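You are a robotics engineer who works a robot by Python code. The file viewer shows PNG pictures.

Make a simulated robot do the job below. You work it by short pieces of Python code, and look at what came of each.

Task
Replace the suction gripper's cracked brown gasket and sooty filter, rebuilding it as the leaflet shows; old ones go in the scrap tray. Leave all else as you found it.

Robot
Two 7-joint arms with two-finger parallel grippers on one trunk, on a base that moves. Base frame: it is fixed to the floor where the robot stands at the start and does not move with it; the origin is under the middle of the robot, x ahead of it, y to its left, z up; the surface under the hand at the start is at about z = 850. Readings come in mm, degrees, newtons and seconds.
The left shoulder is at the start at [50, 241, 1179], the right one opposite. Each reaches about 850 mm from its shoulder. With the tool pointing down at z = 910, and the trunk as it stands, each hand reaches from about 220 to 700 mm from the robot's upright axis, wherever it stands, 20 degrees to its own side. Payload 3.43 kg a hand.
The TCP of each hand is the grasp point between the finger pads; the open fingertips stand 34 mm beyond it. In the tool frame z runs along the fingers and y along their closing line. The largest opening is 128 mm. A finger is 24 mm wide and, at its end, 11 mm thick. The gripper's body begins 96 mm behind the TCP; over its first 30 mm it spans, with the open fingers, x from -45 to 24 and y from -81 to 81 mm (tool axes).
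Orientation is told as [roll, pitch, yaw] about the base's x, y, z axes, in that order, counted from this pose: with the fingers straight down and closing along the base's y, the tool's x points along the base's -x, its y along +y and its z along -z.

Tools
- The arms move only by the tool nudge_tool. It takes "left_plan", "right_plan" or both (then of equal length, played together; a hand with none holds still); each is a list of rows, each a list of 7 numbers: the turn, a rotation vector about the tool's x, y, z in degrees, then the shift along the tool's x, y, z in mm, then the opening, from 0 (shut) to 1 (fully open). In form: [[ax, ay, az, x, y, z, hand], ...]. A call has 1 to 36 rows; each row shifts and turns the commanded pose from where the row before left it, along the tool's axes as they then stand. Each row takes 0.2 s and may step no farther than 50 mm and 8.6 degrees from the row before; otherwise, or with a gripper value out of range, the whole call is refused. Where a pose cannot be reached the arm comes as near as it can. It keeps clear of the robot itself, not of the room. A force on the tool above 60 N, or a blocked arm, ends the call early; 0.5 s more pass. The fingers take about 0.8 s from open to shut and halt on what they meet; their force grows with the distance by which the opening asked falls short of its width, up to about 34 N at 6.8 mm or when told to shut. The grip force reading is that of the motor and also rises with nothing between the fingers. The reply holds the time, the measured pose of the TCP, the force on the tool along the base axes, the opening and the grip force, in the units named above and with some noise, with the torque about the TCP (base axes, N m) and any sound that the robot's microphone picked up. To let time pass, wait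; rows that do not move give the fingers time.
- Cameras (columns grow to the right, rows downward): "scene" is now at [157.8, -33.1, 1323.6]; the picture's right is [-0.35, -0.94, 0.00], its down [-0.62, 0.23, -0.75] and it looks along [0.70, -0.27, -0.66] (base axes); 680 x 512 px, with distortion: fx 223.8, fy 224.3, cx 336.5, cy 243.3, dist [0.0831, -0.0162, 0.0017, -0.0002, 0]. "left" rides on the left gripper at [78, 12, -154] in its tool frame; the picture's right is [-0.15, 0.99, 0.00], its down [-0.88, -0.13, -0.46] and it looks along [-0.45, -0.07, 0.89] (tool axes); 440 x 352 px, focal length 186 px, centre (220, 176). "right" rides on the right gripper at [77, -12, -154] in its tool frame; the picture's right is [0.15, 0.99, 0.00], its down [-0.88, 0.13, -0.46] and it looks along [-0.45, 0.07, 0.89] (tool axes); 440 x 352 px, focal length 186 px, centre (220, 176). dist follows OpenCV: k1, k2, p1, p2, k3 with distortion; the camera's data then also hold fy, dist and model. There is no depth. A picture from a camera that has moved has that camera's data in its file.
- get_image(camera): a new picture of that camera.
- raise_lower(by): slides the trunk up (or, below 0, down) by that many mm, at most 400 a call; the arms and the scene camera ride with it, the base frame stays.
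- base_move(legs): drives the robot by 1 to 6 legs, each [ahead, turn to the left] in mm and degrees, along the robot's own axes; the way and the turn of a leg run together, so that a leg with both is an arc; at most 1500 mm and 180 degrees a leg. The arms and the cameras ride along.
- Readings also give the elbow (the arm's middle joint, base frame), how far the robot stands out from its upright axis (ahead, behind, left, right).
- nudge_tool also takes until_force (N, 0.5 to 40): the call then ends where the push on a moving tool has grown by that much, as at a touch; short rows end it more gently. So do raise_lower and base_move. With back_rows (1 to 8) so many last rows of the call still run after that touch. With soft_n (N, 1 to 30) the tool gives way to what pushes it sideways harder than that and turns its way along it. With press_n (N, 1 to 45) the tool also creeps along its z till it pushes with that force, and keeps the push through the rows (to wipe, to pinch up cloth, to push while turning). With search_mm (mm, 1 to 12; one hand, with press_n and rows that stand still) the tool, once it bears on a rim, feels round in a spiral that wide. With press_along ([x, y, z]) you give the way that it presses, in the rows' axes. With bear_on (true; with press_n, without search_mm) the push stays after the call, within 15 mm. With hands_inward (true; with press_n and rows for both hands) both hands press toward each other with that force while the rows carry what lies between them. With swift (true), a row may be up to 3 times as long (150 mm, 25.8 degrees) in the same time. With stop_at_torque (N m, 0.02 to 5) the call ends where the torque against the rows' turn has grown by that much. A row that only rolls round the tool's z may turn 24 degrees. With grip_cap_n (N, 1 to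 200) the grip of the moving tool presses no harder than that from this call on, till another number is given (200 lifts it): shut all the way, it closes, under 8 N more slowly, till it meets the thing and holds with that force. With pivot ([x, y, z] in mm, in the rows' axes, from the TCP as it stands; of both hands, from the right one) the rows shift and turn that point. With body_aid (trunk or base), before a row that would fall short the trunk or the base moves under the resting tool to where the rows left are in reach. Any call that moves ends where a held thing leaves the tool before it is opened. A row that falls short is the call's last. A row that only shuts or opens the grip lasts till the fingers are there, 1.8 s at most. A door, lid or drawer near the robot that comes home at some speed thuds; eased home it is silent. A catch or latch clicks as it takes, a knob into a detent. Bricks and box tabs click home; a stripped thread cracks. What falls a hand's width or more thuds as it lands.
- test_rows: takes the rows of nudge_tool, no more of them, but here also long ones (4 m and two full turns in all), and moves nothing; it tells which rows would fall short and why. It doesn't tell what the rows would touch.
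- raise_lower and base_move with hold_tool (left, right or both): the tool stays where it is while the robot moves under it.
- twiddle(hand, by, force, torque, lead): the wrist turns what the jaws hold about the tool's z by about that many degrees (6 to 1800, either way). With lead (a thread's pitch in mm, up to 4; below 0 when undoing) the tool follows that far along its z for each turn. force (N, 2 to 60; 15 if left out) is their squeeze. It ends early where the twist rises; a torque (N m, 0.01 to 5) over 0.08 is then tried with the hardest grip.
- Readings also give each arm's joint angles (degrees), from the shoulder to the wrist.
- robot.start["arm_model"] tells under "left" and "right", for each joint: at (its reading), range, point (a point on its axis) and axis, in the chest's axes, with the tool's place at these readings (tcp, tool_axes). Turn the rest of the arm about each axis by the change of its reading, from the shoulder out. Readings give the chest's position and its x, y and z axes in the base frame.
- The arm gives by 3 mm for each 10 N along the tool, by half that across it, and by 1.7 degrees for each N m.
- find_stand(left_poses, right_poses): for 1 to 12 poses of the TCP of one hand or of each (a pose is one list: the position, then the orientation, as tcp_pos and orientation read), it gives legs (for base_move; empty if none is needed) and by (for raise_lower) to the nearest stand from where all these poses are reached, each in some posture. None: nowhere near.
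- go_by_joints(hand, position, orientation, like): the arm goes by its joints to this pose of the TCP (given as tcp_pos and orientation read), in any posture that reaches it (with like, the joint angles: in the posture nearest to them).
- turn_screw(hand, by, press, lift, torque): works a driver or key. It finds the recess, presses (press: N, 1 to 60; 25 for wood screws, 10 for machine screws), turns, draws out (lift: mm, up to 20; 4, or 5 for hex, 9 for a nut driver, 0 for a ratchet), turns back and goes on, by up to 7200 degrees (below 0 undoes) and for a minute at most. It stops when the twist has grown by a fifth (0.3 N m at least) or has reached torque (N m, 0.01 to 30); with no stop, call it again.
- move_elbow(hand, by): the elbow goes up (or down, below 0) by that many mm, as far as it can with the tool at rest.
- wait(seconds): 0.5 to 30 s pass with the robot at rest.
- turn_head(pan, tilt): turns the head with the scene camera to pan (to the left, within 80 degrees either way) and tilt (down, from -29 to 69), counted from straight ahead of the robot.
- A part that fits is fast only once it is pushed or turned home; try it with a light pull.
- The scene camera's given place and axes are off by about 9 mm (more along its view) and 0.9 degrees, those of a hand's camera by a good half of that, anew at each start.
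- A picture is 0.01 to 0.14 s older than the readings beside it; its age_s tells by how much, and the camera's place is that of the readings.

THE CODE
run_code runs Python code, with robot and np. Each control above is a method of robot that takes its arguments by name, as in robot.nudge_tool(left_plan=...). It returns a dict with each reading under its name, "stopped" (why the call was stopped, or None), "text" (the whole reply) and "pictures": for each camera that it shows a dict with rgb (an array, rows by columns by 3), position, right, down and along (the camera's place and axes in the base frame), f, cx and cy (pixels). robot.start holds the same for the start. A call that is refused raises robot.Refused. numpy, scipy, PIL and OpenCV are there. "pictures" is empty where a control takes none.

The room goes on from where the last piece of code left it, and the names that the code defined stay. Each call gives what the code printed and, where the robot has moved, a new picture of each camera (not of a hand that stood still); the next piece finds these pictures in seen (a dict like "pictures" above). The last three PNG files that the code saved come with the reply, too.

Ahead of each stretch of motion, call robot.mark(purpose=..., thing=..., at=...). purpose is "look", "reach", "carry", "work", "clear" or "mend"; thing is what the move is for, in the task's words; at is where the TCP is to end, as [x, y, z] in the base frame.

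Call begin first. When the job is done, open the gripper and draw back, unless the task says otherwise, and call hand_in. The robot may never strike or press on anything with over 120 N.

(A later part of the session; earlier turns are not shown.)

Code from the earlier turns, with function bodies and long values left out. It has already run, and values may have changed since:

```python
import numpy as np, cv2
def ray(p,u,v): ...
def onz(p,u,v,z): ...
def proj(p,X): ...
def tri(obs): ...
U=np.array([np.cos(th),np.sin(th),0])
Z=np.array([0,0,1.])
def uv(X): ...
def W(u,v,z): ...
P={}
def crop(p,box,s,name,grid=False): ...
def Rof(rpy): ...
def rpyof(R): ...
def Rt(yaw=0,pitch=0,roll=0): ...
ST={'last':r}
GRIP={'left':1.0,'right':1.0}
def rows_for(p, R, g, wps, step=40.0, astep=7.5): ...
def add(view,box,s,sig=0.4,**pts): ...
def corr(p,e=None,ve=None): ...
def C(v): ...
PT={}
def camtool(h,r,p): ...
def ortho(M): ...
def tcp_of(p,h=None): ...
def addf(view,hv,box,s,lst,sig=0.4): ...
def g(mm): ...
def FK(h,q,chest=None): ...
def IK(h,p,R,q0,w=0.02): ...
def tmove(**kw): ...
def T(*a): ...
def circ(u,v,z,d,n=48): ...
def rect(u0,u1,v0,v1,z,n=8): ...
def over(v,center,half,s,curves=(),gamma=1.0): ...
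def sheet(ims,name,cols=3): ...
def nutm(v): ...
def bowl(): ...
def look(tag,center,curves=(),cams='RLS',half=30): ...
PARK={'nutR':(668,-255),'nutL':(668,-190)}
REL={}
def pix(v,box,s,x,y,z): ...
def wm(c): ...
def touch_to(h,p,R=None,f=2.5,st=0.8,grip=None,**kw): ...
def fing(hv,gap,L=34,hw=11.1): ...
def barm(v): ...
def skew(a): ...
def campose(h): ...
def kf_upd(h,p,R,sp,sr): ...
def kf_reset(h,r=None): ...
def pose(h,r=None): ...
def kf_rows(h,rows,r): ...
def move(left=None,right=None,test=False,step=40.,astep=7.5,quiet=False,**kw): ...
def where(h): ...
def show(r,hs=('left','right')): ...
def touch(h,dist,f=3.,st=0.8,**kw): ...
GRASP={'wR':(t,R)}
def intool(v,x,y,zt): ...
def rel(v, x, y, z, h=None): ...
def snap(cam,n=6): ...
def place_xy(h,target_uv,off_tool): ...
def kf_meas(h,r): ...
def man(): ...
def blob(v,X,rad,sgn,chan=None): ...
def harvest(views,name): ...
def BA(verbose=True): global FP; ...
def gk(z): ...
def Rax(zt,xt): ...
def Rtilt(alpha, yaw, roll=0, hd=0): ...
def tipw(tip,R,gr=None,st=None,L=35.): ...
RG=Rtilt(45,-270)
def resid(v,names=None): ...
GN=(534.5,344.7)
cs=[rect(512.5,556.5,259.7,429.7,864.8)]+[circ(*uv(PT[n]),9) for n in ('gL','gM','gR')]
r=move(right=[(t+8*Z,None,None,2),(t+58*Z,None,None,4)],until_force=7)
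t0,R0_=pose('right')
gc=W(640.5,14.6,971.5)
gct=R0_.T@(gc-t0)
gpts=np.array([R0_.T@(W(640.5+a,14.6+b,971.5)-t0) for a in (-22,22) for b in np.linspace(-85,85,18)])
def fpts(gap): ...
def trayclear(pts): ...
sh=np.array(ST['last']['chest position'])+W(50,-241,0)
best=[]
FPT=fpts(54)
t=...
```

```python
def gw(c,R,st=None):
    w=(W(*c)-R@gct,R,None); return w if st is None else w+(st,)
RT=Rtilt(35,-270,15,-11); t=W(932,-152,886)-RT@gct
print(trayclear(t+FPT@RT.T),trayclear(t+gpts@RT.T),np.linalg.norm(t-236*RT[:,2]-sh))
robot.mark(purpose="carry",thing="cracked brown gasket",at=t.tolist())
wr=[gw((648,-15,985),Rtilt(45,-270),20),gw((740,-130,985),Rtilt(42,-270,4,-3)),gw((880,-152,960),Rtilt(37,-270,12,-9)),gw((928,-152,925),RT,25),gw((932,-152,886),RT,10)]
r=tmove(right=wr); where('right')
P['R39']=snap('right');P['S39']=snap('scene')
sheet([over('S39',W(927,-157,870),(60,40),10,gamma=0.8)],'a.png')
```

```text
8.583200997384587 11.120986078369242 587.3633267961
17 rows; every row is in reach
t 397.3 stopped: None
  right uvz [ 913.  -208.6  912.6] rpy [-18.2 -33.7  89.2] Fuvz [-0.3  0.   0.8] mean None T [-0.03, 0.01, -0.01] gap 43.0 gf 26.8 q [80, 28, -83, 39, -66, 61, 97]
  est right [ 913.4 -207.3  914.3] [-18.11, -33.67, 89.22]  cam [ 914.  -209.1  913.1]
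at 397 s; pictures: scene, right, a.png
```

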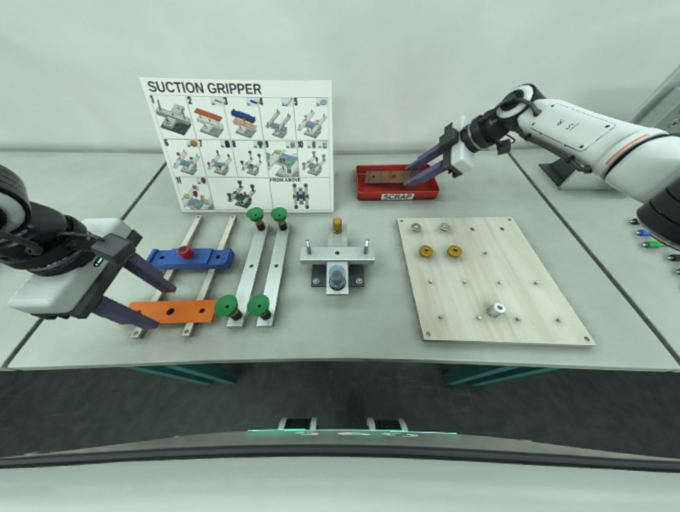

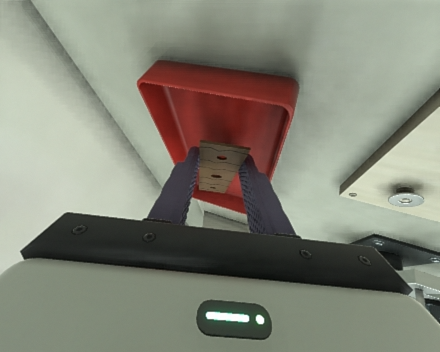

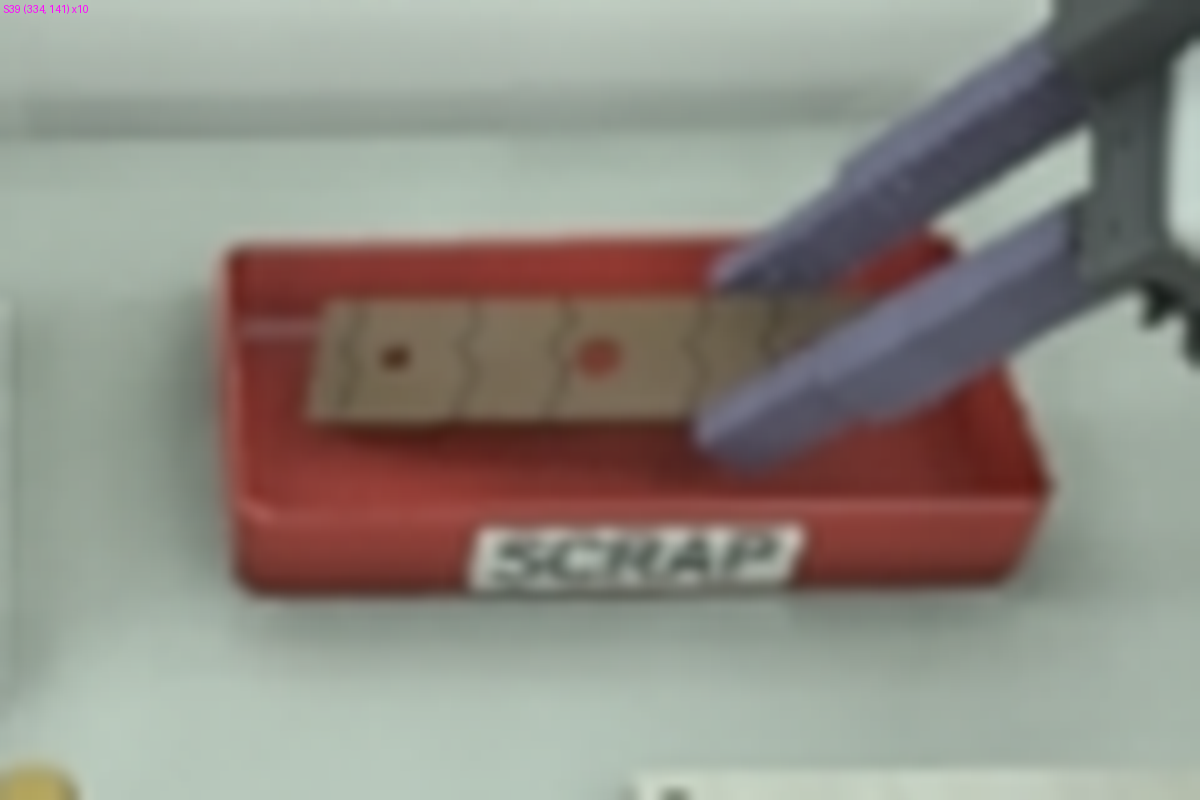

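```python
t,R=pose('right')
robot.mark(purpose="clear",thing="cracked brown gasket",at=(t-50*R[:,2]).tolist())
r=move(right=[(None,None,g(54))])
P['S40']=snap('scene');P['R40']=snap('right')
BW=(571.5,14.5)
robot.mark(purpose="reach",thing="filter bowl",at=W(*BW,957).tolist())
wr=[(t-20*R[:,2]+30*Z,R,None,18),(W(780,-170,1010),Rtilt(20,-240,6,-5),g(50)),(W(620,-60,1030),Rtilt(5,-195),g(48)),(W(574,8,1022),Rt(-180),g(48)),(W(*BW,995),Rt(-180),g(48),15)]
r=tmove(right=wr); where('right')
P['R41']=snap('right');P['S41']=snap('scene')
resid('R41')
def bowl(c=BW): return [circ(*c,903.4,33),circ(*c,943,32),circ(*c,936,20)]
sheet([over('R41',W(*BW,925),30,10),over('R41',W(*BW,925),30,10,bowl())],'a.png')
sheet([over('S41',W(927,-157,870),(60,40),8,gamma=0.8)],'b.png')
```

```text
t 398.5 stopped: None
  right uvz [ 912.9 -208.3  912.6] rpy [-18.2 -33.8  89.1] Fuvz [-0.4 -1.4  0.6] mean [ 0.   0.2 -0.1] T [-0.02, -0.02, 0.01] gap 54.4 gf 0.0 q [80, 28, -83, 39, -66, 61, 97]
20 rows; every row is in reach
t 402.9 stopped: None
  right uvz [571.6  14.8 994.3] rpy [  0.3  -0.1 179.9] Fuvz [0.8 0.5 0.2] mean None T [-0.02, 0.01, 0.02] gap 48.3 gf 0.0 q [101, 12, -92, 105, -80, 88, 92]
  est right [571.7  14.6 994.9] [0.05, -0.02, 179.99]  cam [572.7  15.  995.2]
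  R41 sFL [-0.43, 0.26]
  R41 kFL [-0.25, 0.15]
  R41 kFR [-0.39, 0.07]
  R41 kBL [-0.03, 0.51]
  R41 kBR [-0.42, 0.55]
  R41 gR [-0.02, -0.21]
  R41 bFR [-0.16, -0.32]
  R41 fil [-0.25, 0.48]
at 403 s; pictures: scene, right, a.png, b.png
```

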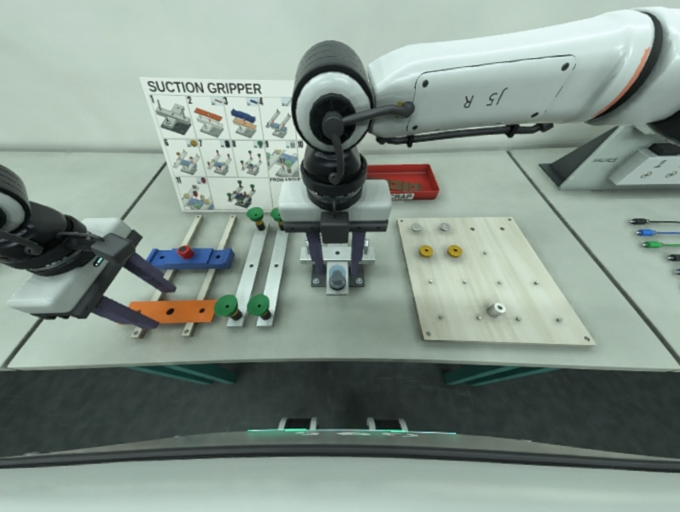

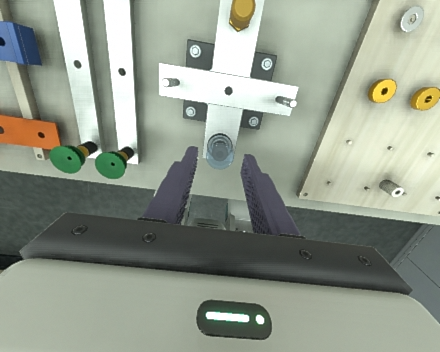

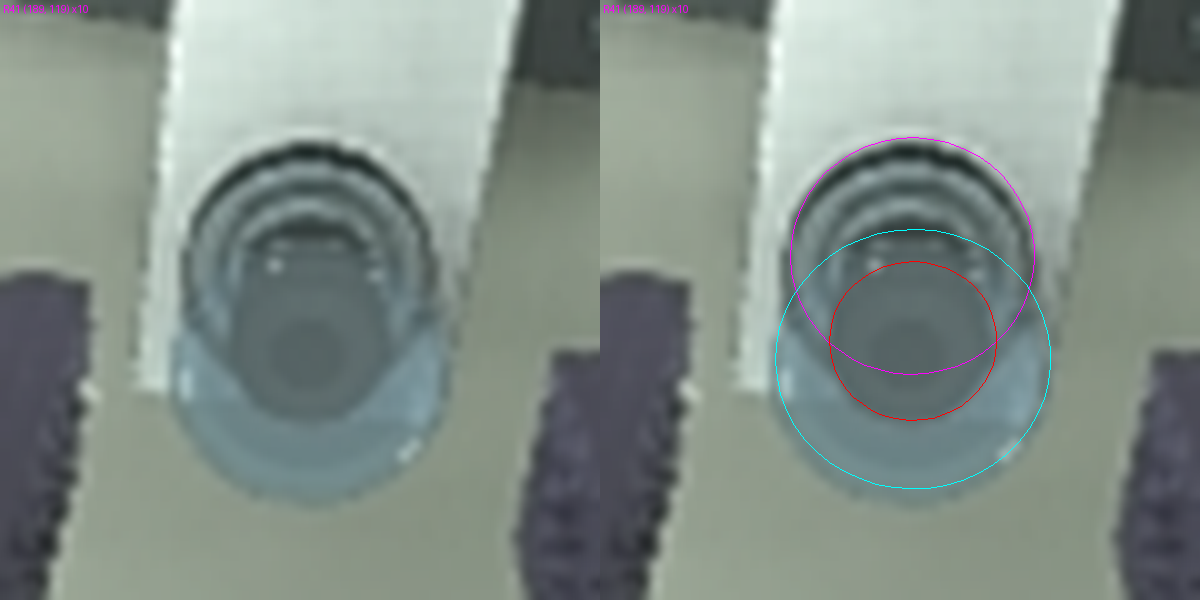

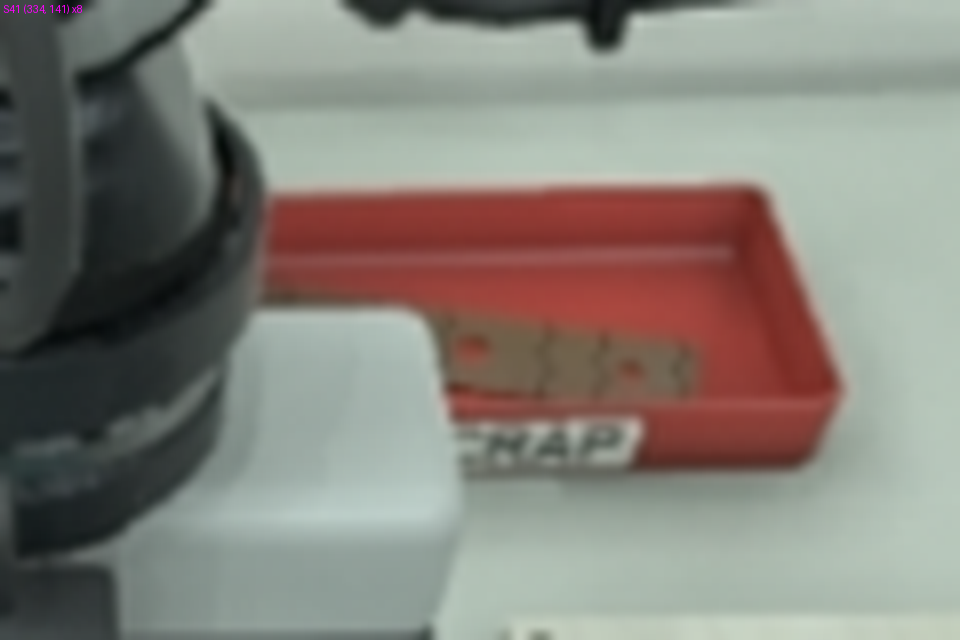

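```python
BW=(571.3,14.9)
r=move(right=[(W(*BW,957),Rt(-180),g(46),13)]); 
r=move(right=[(None,None,g(27))]); t,R=where('right'); GRASP['bowl']=(t,R)
P['R42']=snap('right')
robot.mark(purpose="work",thing="filter bowl",at=(t+6*Z).tolist())
r=move(right=[(t+6*Z,None,None,0.75)],until_force=9); where('right')
P['R43']=snap('right');P['S43']=snap('scene')
sheet([over('R42',W(*BW,925),30,8,bowl()),over('R43',W(*BW,925),30,8,bowl()),over('S43',W(*BW,925),20,12,bowl())],'a.png')
```

```text
t 404.1 stopped: None
  right uvz [571.8  14.4 956.5] rpy [  0.2  -0.2 179.9] Fuvz [ 0.1  1.  -1. ] mean None T [-0.01, -0.0, 0.0] gap 46.3 gf 0.1 q [97, 12, -95, 106, -84, 84, 93]
t 405.0 stopped: None
  right uvz [571.8  14.2 956.6] rpy [  0.1   0.4 180. ] Fuvz [-0.1 -0.6  0.9] mean [-0.  -0.3  0. ] T [0.0, 0.0, -0.01] gap 31.1 gf 20.3 q [98, 12, -96, 106, -84, 84, 93]
  est right [571.4  14.9 957.1] [0.04, -0.04, 180.0]  cam [571.2  14.7 958.1]
t 407.0 stopped: stopped in row 8 (right hand): the force on the tool changed by as much as was asked; the commanded pose now lies on the row's line, as far along as the tool got
  right uvz [571.8  14.2 956.6] rpy [  0.1   0.4 180. ] Fuvz [-1.2 -0.3  0.4] mean None T [-0.03, -0.03, -0.05] gap 31.4 gf 20.1 q [98, 12, -95, 106, -84, 84, 93]
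  est right [571.4  14.9 957.1] [0.04, -0.04, 180.0]  cam [571.2  14.7 958.2]
at 407 s; pictures: scene, right, a.png
```

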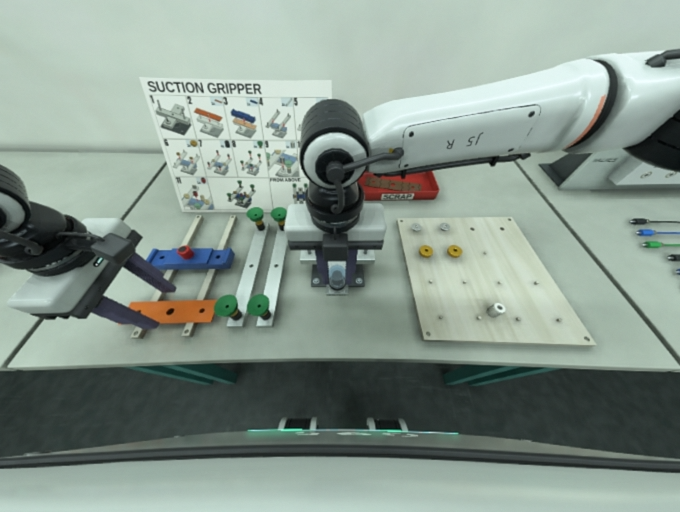

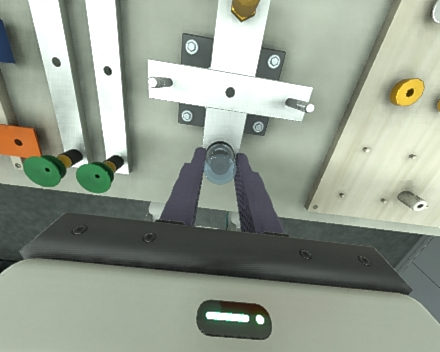

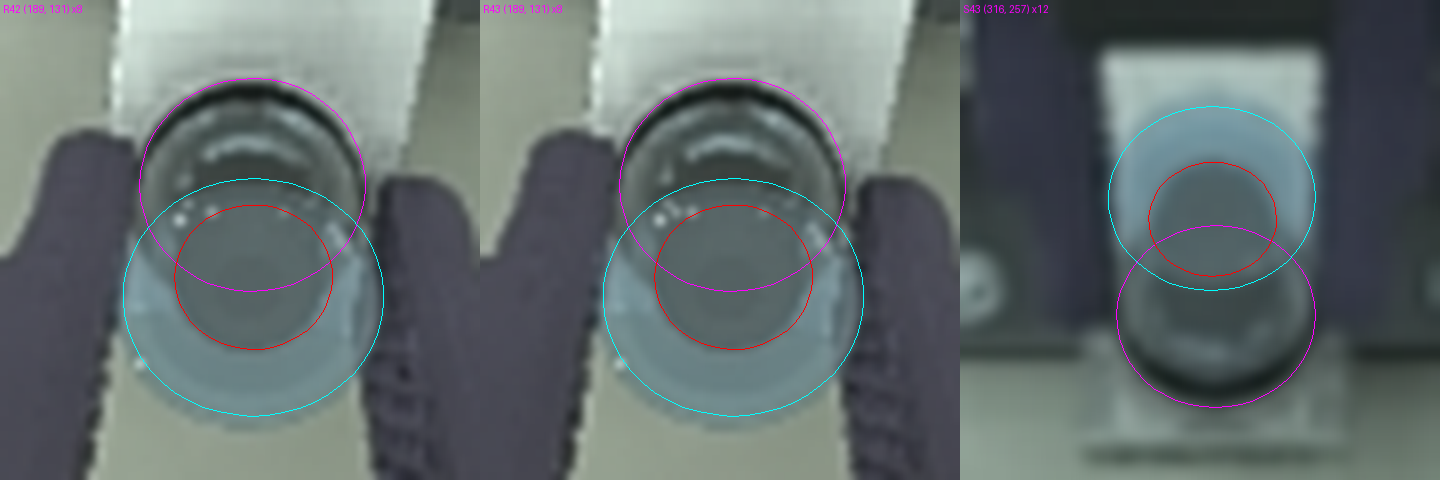

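```python
def twid(h,**kw):
    r=robot.twiddle(hand=h,**kw); ST['last']=r; show(r,[h]); kf_reset(h,r)
    GRIP[h]=g(r['%s_finger_gap'%h]) if r[h+'_gripper_force']<3 else g(r[h+'_finger_gap']-4.5)
    where(h); return r
robot.mark(purpose="work",thing="filter bowl",at=(t+6*Z).tolist())
r=twid('right',by=-720,force=20,torque=0.6,lead=-1.5)
P['R44']=snap('right');P['S44']=snap('scene')
sheet([over('R44',W(*BW,925),30,8,bowl()),over('S43',W(*BW,925),20,12,bowl()),over('S44',W(*BW,925),20,12,bowl())],'a.png')
```

```text
t 454.9 stopped: None
  right uvz [570.8  14.8 961.1] rpy [ 0.4  0.2 -0.2] Fuvz [ 0.7 -0.2 -0.5] mean [-0.1 -0.2 -0.1] T [-0.02, 0.01, 0.0] gap 48.2 gf 0.0 q [89, 13, -86, 106, -90, 93, -87]
  | fingers rolled: -720.0
  | strokes: 5
  est right [572.   15.3 961.6] [0.4, 0.23, -0.16]  cam [572.8  15.6 961.9]
at 455 s; pictures: scene, right, a.png
```

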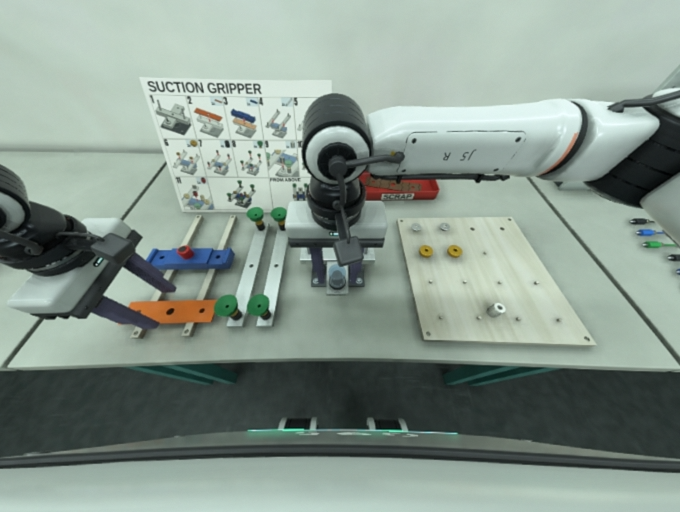

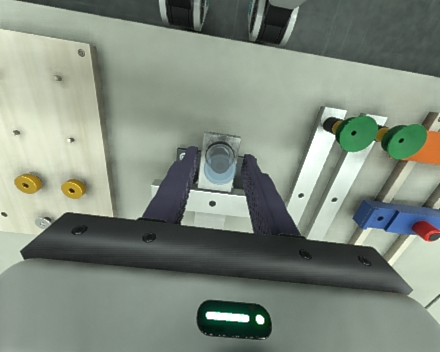

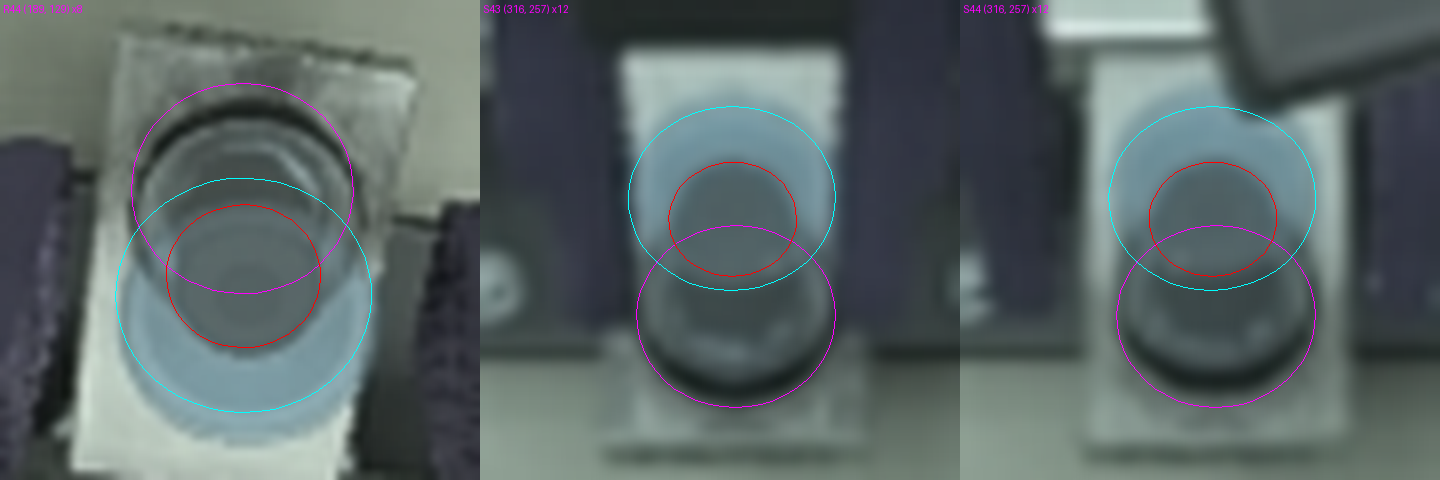

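```python
r=twid('right',by=-1440,force=15,lead=-1.5)
P['R45']=snap('right');P['S45']=snap('scene')
sheet([over('R45',W(*BW,925),30,8,bowl()),over('S44',W(*BW,925),20,12,bowl()),over('S45',W(*BW,925),20,12,bowl())],'a.png')
```

```text
t 485.6 stopped: it has come off its thread and is still held
  right uvz [571.7  14.7 967.3] rpy [ 0.4  0.4 60.3] Fuvz [ 0.3 -0.3  0.6] mean None T [0.04, -0.02, -0.03] gap 31.5 gf 12.8 q [88, 12, -85, 106, -90, 95, -147]
  | fingers rolled: -420.0
  | strokes: 3
  | stopped: it has come off its thread and is still held
  est right [571.6  14.7 967. ] [0.41, 0.35, 60.31]  cam [571.5  14.7 966.8]
at 486 s; pictures: scene, right, a.png
```

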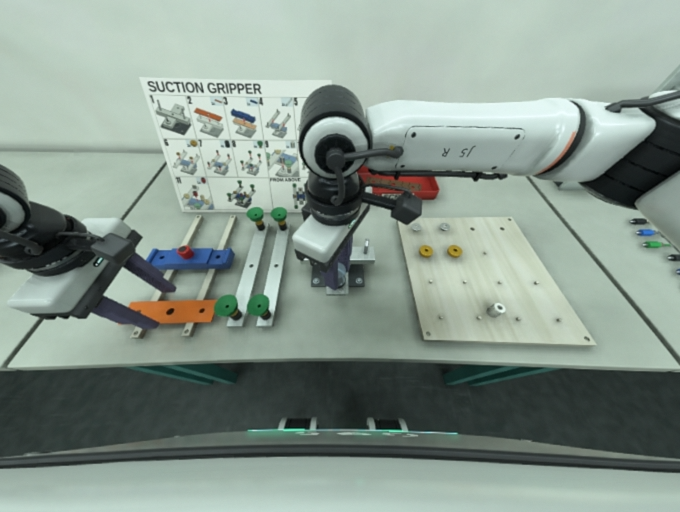

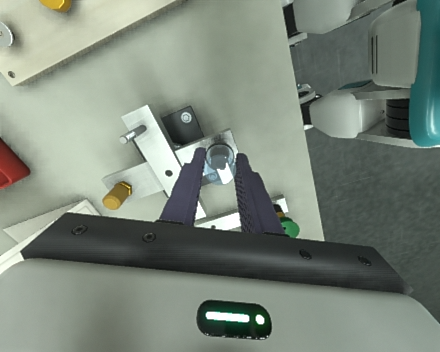

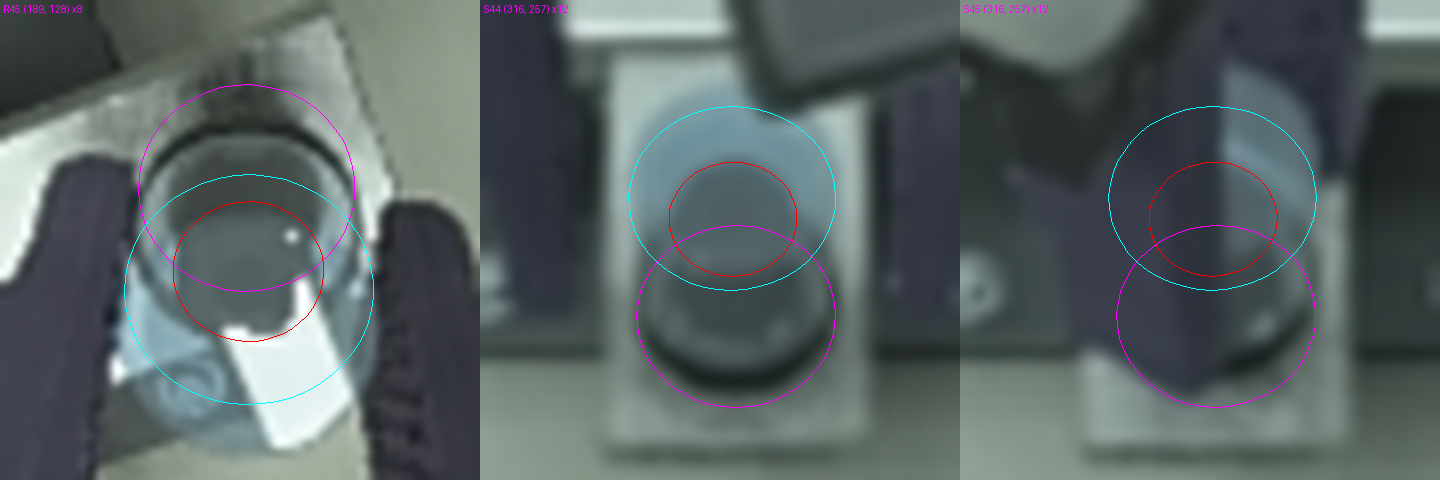

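```python
t,R=pose('right'); tt=uv(t); GRIP['right']=g(26)
PARK['bowl']=(560,-215)
robot.mark(purpose="carry",thing="filter bowl",at=W(*PARK['bowl'],915).tolist())
r=move(right=[(t+36*Z,None,None,4)],until_force=6); where('right')
assert not r['stopped']
P['R46']=snap('right');P['S46']=snap('scene')
sheet([over('R46',W(*BW,940),30,8,bowl()),over('S46',W(*BW,940),20,12,bowl())],'a.png')
```

```text
t 487.9 stopped: None
  right uvz [ 570.1   13.8 1004.4] rpy [ 0.4  0.4 60.3] Fuvz [ 0.6 -0.7  0.3] mean None T [0.01, 0.02, 0.01] gap 31.0 gf 26.3 q [92, 12, -81, 105, -85, 98, -147]
  est right [ 571.1   14.3 1003.3] [0.41, 0.35, 60.33]  cam [ 571.2   14.1 1003.2]
at 488 s; pictures: scene, right, a.png
```

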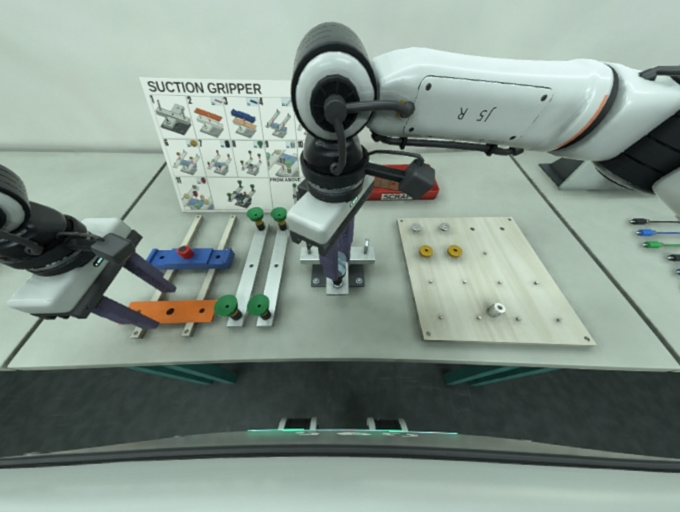

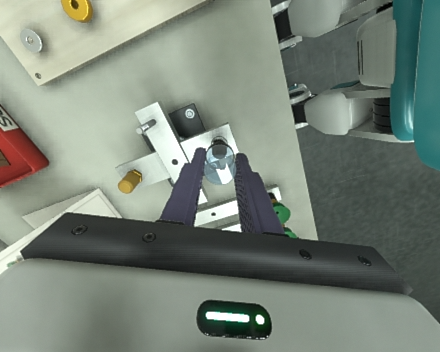

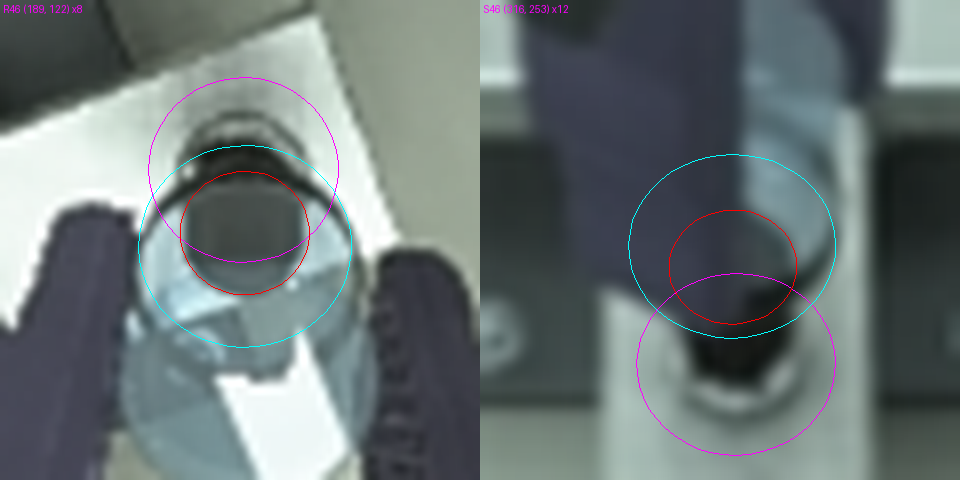

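```python
r=tmove(right=[(W(570,0,1012),Rt(55),None,15),(W(563,-150,990),Rt(20),None),(W(560,-210,945),Rt(0),None),(W(*PARK['bowl'],922),Rt(0),None,13)]); where('right')
r=touch('right',11,f=3,st=0.9)
assert r['stopped']
REL['bowl']=pose('right'); t,R=REL['bowl']
P['R47']=snap('right');P['S47']=snap('scene')
robot.mark(purpose="clear",thing="filter bowl",at=(t+50*Z).tolist())
r=move(right=[(None,None,g(44))],quiet=True)
P['R48']=snap('right')
robot.mark(purpose="reach",thing="sooty filter",at=W(*BW,955).tolist())
r=tmove(right=[(t+40*Z,None,None,16),(W(563,-170,990),Rt(0),g(40)),(W(571,-5,1005),Rt(0),g(34)),(W(*BW,990),Rt(0),g(34),15)]); where('right')
P['R49']=snap('right');P['S49']=snap('scene')
def film(c=BW): return [circ(*c,903.4,26),circ(*c,909,20),circ(*c,937,20),circ(*c,937,8)]
resid('R49')
sheet([over('R49',W(*BW,925),24,10,gamma=0.6),over('R49',W(*BW,925),24,10,film(),gamma=0.6),over('S49',W(*BW,925),20,12,film(),gamma=0.6)],'a.png')
c=uv(t)[:2]
sheet([over('R47',W(*c,880),30,8),over('R48',W(*c,880),30,8),over('S49',W(*c,880),20,12)],'b.png')
```

```text
12 rows; every row is in reach
t 490.8 stopped: None
  right uvz [ 560.8 -214.8  922.3] rpy [-0.2  0.2  0.1] Fuvz [ 0.5  0.  -1.2] mean None T [0.03, 0.01, 0.01] gap 31.0 gf 25.9 q [81, 58, -86, 129, -96, 91, -110]
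  est right [ 560.4 -215.1  922.2] [-0.09, 0.06, 0.05]  cam [ 561.  -215.5  921.5]
t 493.3 stopped: stopped in row 10 (right hand): the force on the tool changed by as much as was asked; the commanded pose now lies on the row's line, as far along as the tool got
  right uvz [ 560.2 -214.8  916.1] rpy [-0.2  0.2  0.1] Fuvz [ 0.5  0.6 -0.4] mean None T [0.02, -0.01, 0.03] gap 31.0 gf 26.2 q [80, 58, -86, 129, -97, 90, -110]
  est right [ 560.  -214.8  916. ] [-0.13, 0.1, 0.08]  cam [ 559.  -214.   915.9]
12 rows; every row is in reach
t 497.6 stopped: None
  right uvz [571.   14.9 990.2] rpy [0.2 0.  0. ] Fuvz [0.5 0.8 0.5] mean None T [-0.03, 0.02, 0.0] gap 33.9 gf 0.0 q [90, 12, -83, 106, -88, 96, -86]
  est right [571.1  14.8 990.2] [0.04, 0.01, 0.02]  cam [570.5  14.7 990.2]
  R49 sFL [-0.31, -0.41]
  R49 h1 [-0.54, -0.07]
  R49 kFR [-0.15, -0.55]
  R49 bFR [-0.45, -0.5]
at 498 s; pictures: scene, right, a.png, b.png
```

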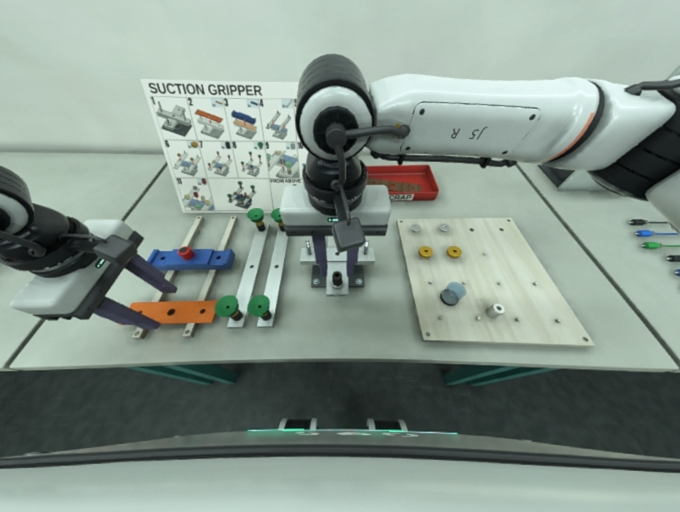

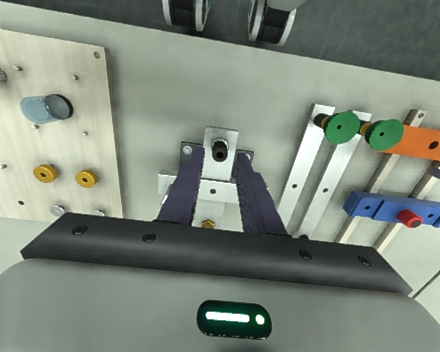

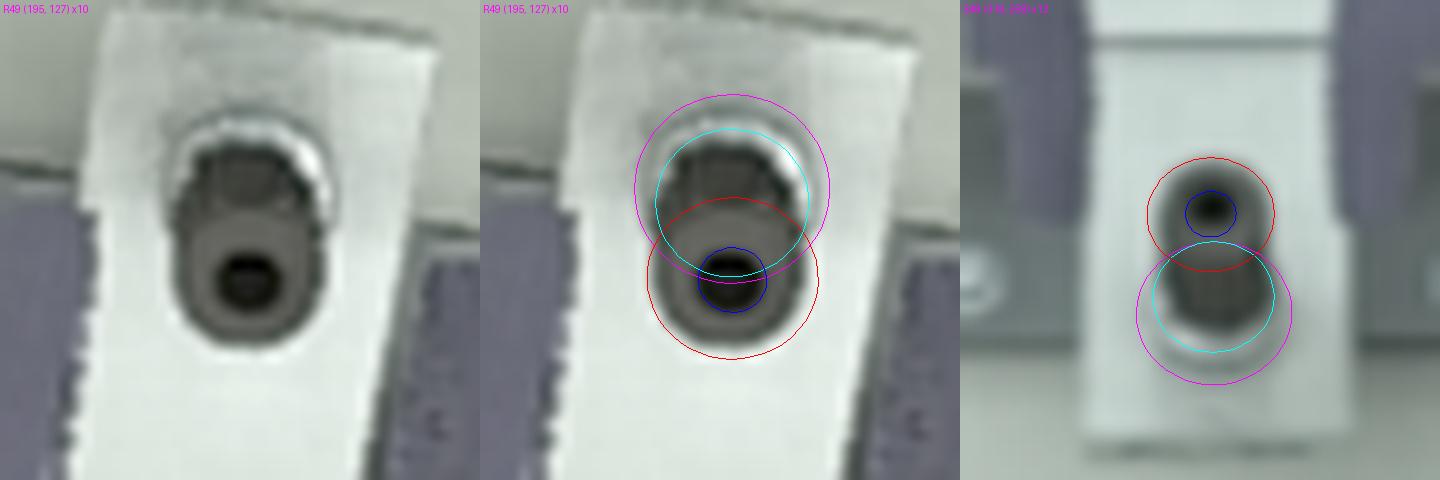

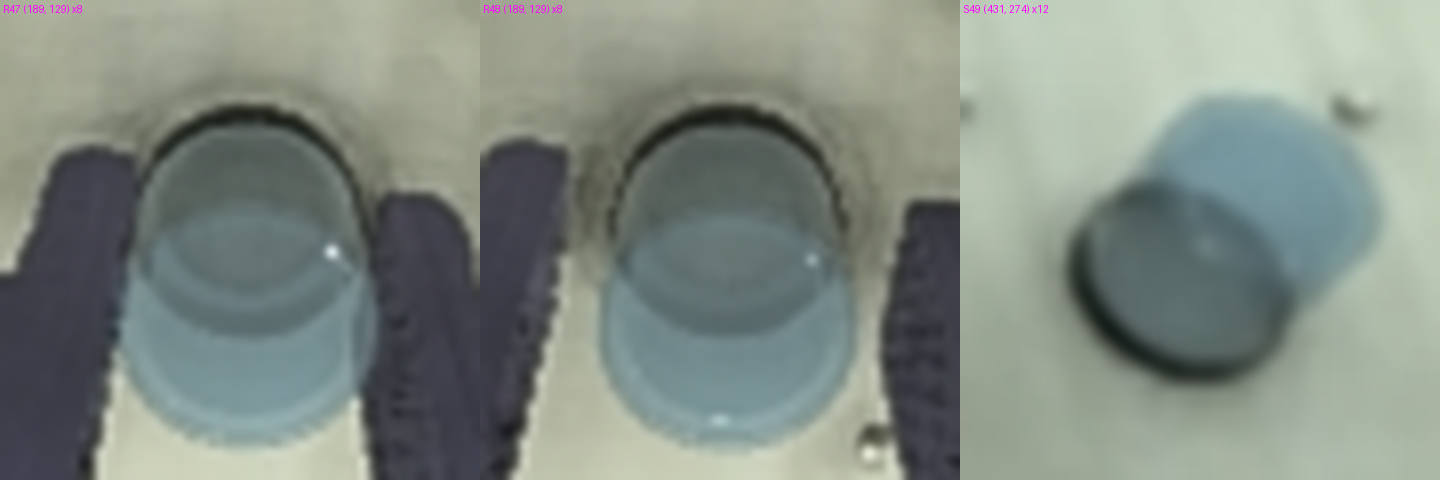

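```python
a=pix('R49',(195,127),10,248,278,937.5); print(a)
r=move(right=[(W(a[0],a[1],957),Rt(0),g(30),12)],quiet=True)
r=move(right=[(None,None,g(11))]); t,R=where('right'); GRASP['fil']=(t,R)
P['R50']=snap('right')
robot.mark(purpose="carry",thing="sooty filter",at=(t+35*Z).tolist())
r=move(right=[(t+10*Z,None,None,1.0),(t+35*Z,None,None,4)],until_force=18); where('right')
P['R51']=snap('right');P['S51']=snap('scene')
sheet([over('R50',W(*BW,925),24,10,gamma=0.6),over('R51',W(*BW,925),24,10,film(),gamma=0.6),over('S51',W(*BW,925),20,12,film(),gamma=0.6)],'a.png')
```

```text
[570.9  14.3 937.5]
t 499.8 stopped: None
  right uvz [570.4  14.7 956.6] rpy [0.1 0.  0. ] Fuvz [ 0.2 -0.1  0.3] mean [ 0.2 -0.1 -0.3] T [-0.01, 0.01, -0.02] gap 16.9 gf 30.5 q [88, 13, -86, 106, -91, 94, -86]
  est right [570.9  14.5 956.9] [0.02, 0.03, 0.01]  cam [571.6  15.4 956.9]
t 503.7 stopped: None
  right uvz [571.4  15.  992.5] rpy [0.1 0.  0. ] Fuvz [ 0.1 -0.2  0.5] mean None T [0.02, -0.01, -0.02] gap 16.9 gf 30.3 q [91, 12, -82, 105, -87, 97, -86]
  est right [571.1  14.7 992. ] [0.04, 0.03, 0.02]  cam [571.9  15.5 992. ]
at 504 s; pictures: scene, right, a.png
```

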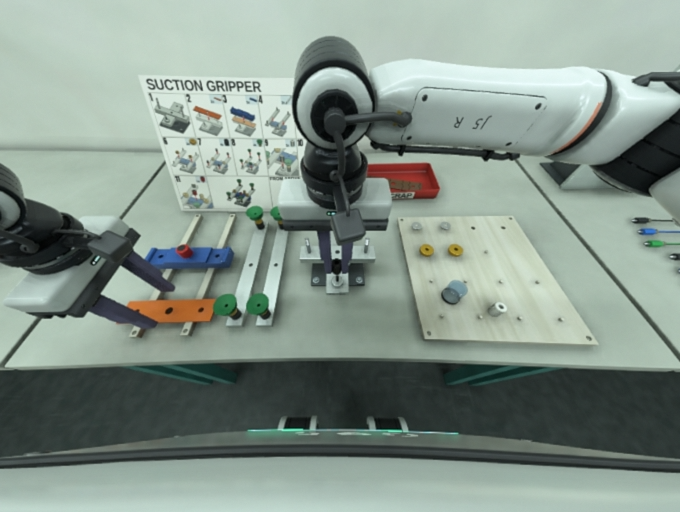

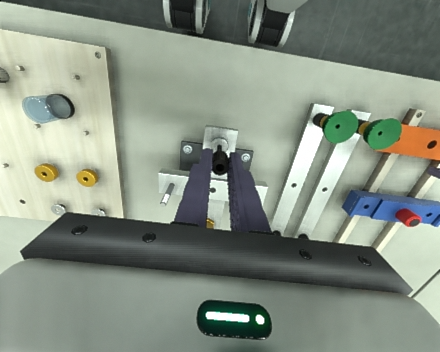

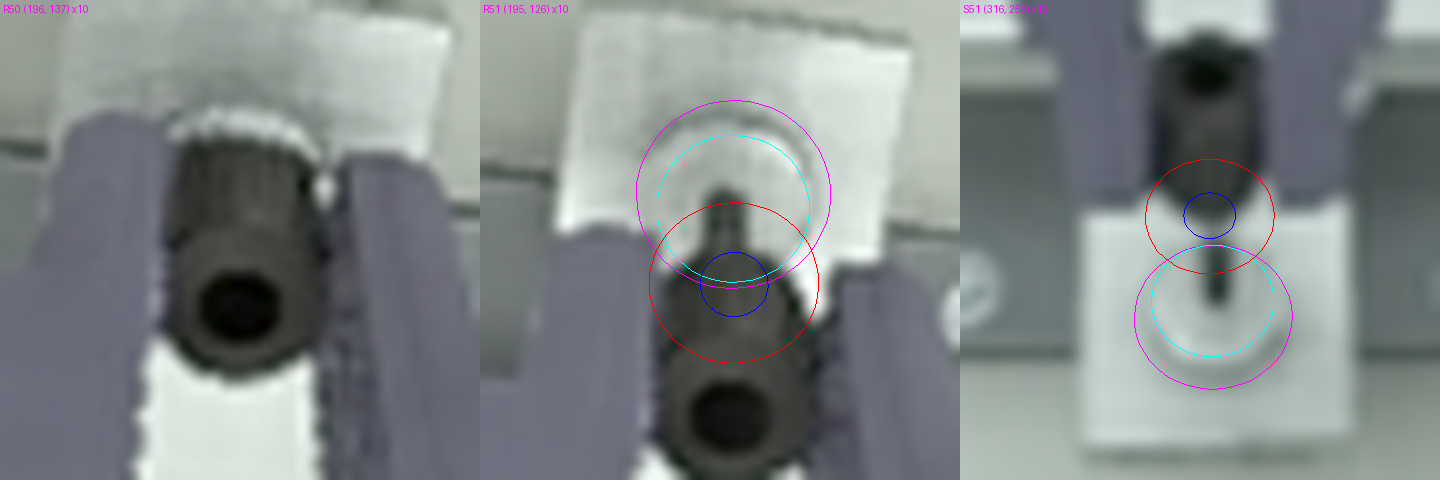

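```python
RF=Rt(0,-24)
pf=W(955,-215,858)-47*RF[:,2]+4*Z; print(uv(pf),trayclear(pf+fpts(32)@RF.T))
robot.mark(purpose="carry",thing="sooty filter",at=pf.tolist())
r=tmove(right=[(W(572,-5,1012),Rt(0),None,20),(W(610,-115,1018),Rt(0,-4),None),(W(840,-200,985),Rt(0,-20),None),(pf+45*Z-8*U,RF,None),(pf+6*Z,RF,None,14)]); where('right')
P['R52']=snap('right');P['S52']=snap('scene')
r=touch('right',17,f=3,st=1.2)
P['R53']=snap('right');P['S53']=snap('scene')
sheet([over('S53',W(927,-157,870),(60,40),8,gamma=0.8)],'b.png')
```

```text
[ 935.9 -215.   904.9] 11.254614859516437
18 rows; every row is in reach
t 507.8 stopped: None
  right uvz [ 936.  -214.7  910.5] rpy [ -0.1 -24.3  -0.1] Fuvz [-0.   0.8  0. ] mean None T [0.03, -0.01, -0.04] gap 16.9 gf 29.9 q [82, 20, -83, 45, -109, 66, -153]
  est right [ 935.8 -215.2  911. ] [-0.03, -24.04, -0.01]  cam [ 935.8 -215.8  910.4]
t 511.4 stopped: stopped in row 15 (right hand): the force on the tool changed by as much as was asked; the commanded pose now lies on the row's line, as far along as the tool got
  right uvz [ 935.7 -215.   897.2] rpy [ -0.1 -24.3  -0.2] Fuvz [-0.4 -0.7  1.1] mean None T [0.02, -0.0, 0.04] gap 16.9 gf 29.5 q [81, 20, -83, 45, -110, 65, -152]
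  est right [ 935.7 -215.4  897.4] [-0.03, -24.09, -0.04]  cam [ 935.3 -215.7  897.4]
at 511 s; pictures: scene, right, b.png
```

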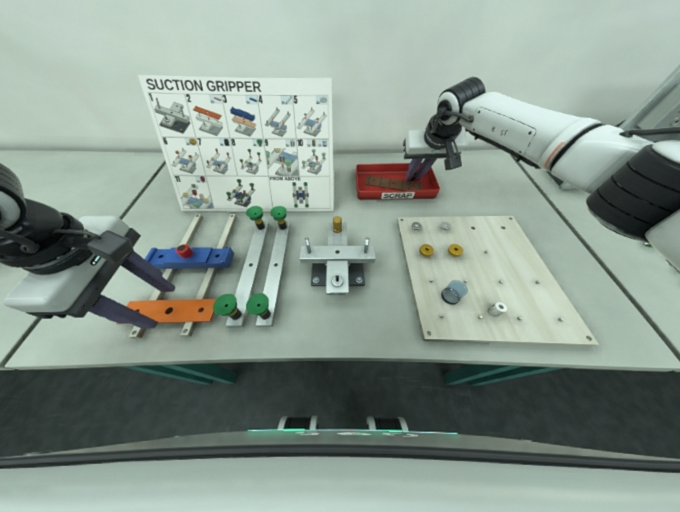

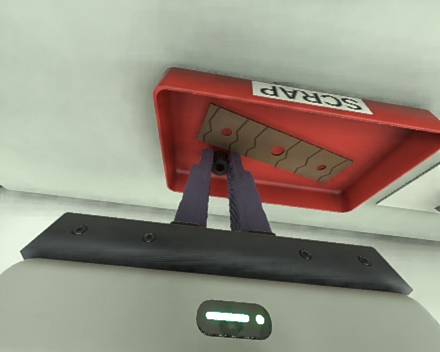

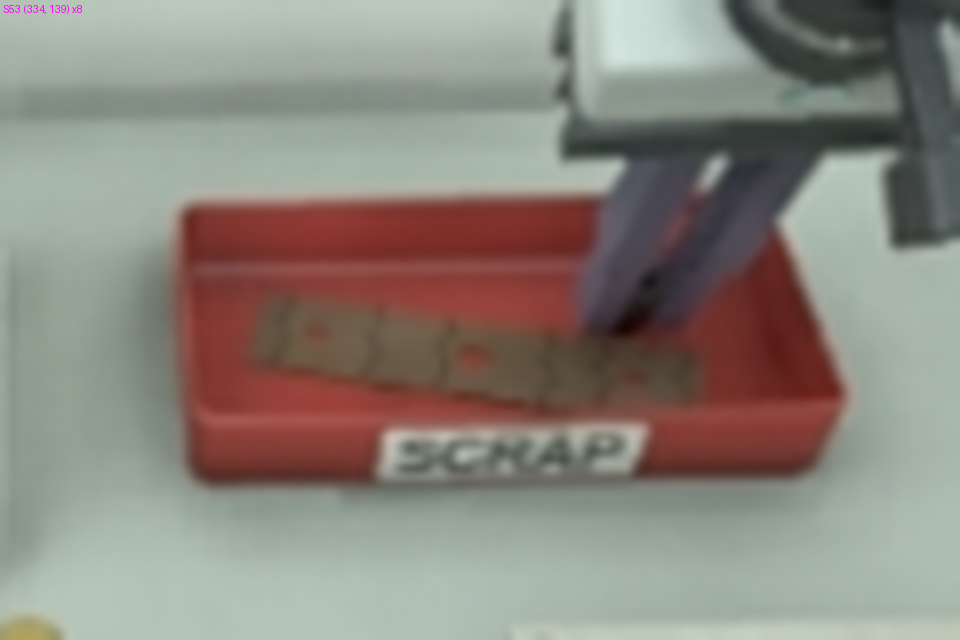

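```python
t,R=pose('right')
robot.mark(purpose="clear",thing="sooty filter",at=W(744,-255,975).tolist())
r=move(right=[(None,None,g(34))],quiet=True)
r=tmove(right=[(t-50*R[:,2],None,None,17),(W(850,-235,985),Rt(-35,-13),None),(W(744,-255,975),Rt(-90),g(34))]); where('right')
P['R54']=snap('right');P['S54']=snap('scene')
robot.mark(purpose="reach",thing="new gasket",at=W(534.6,344.7,896).tolist())
r=move(left=[(W(534.6,344.7,905),Rt(90),g(52),10),(W(534.6,344.7,896),Rt(90),g(52),4.5)]); where('left')
P['L54']=snap('left')
r=move(left=[(None,None,g(38))]); t,R=where('left'); GRASP['gas']=(t,R)
P['L55']=snap('left');P['S55']=snap('scene')
resid('L54',['gL','gM','gR']);resid('L55',['gL','gM','gR'])
sheet([over('S54',W(927,-157,870),(60,40),6,gamma=0.8),over('R54',W(927,-157,870),(60,80),3,gamma=0.8)],'b.png')
```

```text
16 rows; every row is in reach
t 515.6 stopped: None
  right uvz [ 742.1 -255.6  974.4] rpy [  0.    0.2 -90.1] Fuvz [0.1 0.3 0.3] mean None T [-0.01, 0.04, 0.01] gap 33.8 gf 0.0 q [84, 42, -75, 84, -96, 100, -50]
  est right [ 743.6 -255.3  974.9] [0.01, 0.03, -90.01]  cam [ 743.3 -256.1  975. ]
t 517.0 stopped: None
  left uvz [534.4 345.4 893.2] rpy [ 0.1 -0.1 90.2] Fuvz [ 0.2 -0.2  0. ] mean None T [0.01, -0.03, 0.0] gap 52.0 gf 0.0 q [110, 82, -122, 130, -96, 79, -42]
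  est left [534.5 344.8 895.5] [0.02, -0.01, 90.02]  cam [534.2 345.2 895.1]
t 517.9 stopped: None
  left uvz [535.2 345.9 894.8] rpy [ 0.  -0.1 90.2] Fuvz [-0.7 -0.3  0. ] mean [-0.1 -0.3 -0.1] T [0.02, 0.04, -0.03] gap 43.4 gf 27.3 q [110, 82, -121, 130, -96, 80, -42]
  est left [534.4 344.9 895.5] [0.04, -0.03, 90.04]  cam [533.7 344.8 896.4]
  L54 gL [0.17, 0.09]
  L54 gM [0.12, 0.35]
  L54 gR [0.34, 0.95]
  L55 gL [-0.01, -0.06]
  L55 gM [0.15, 0.2]
  L55 gR [0.22, 0.97]
at 518 s; pictures: scene, right, left, b.png
```

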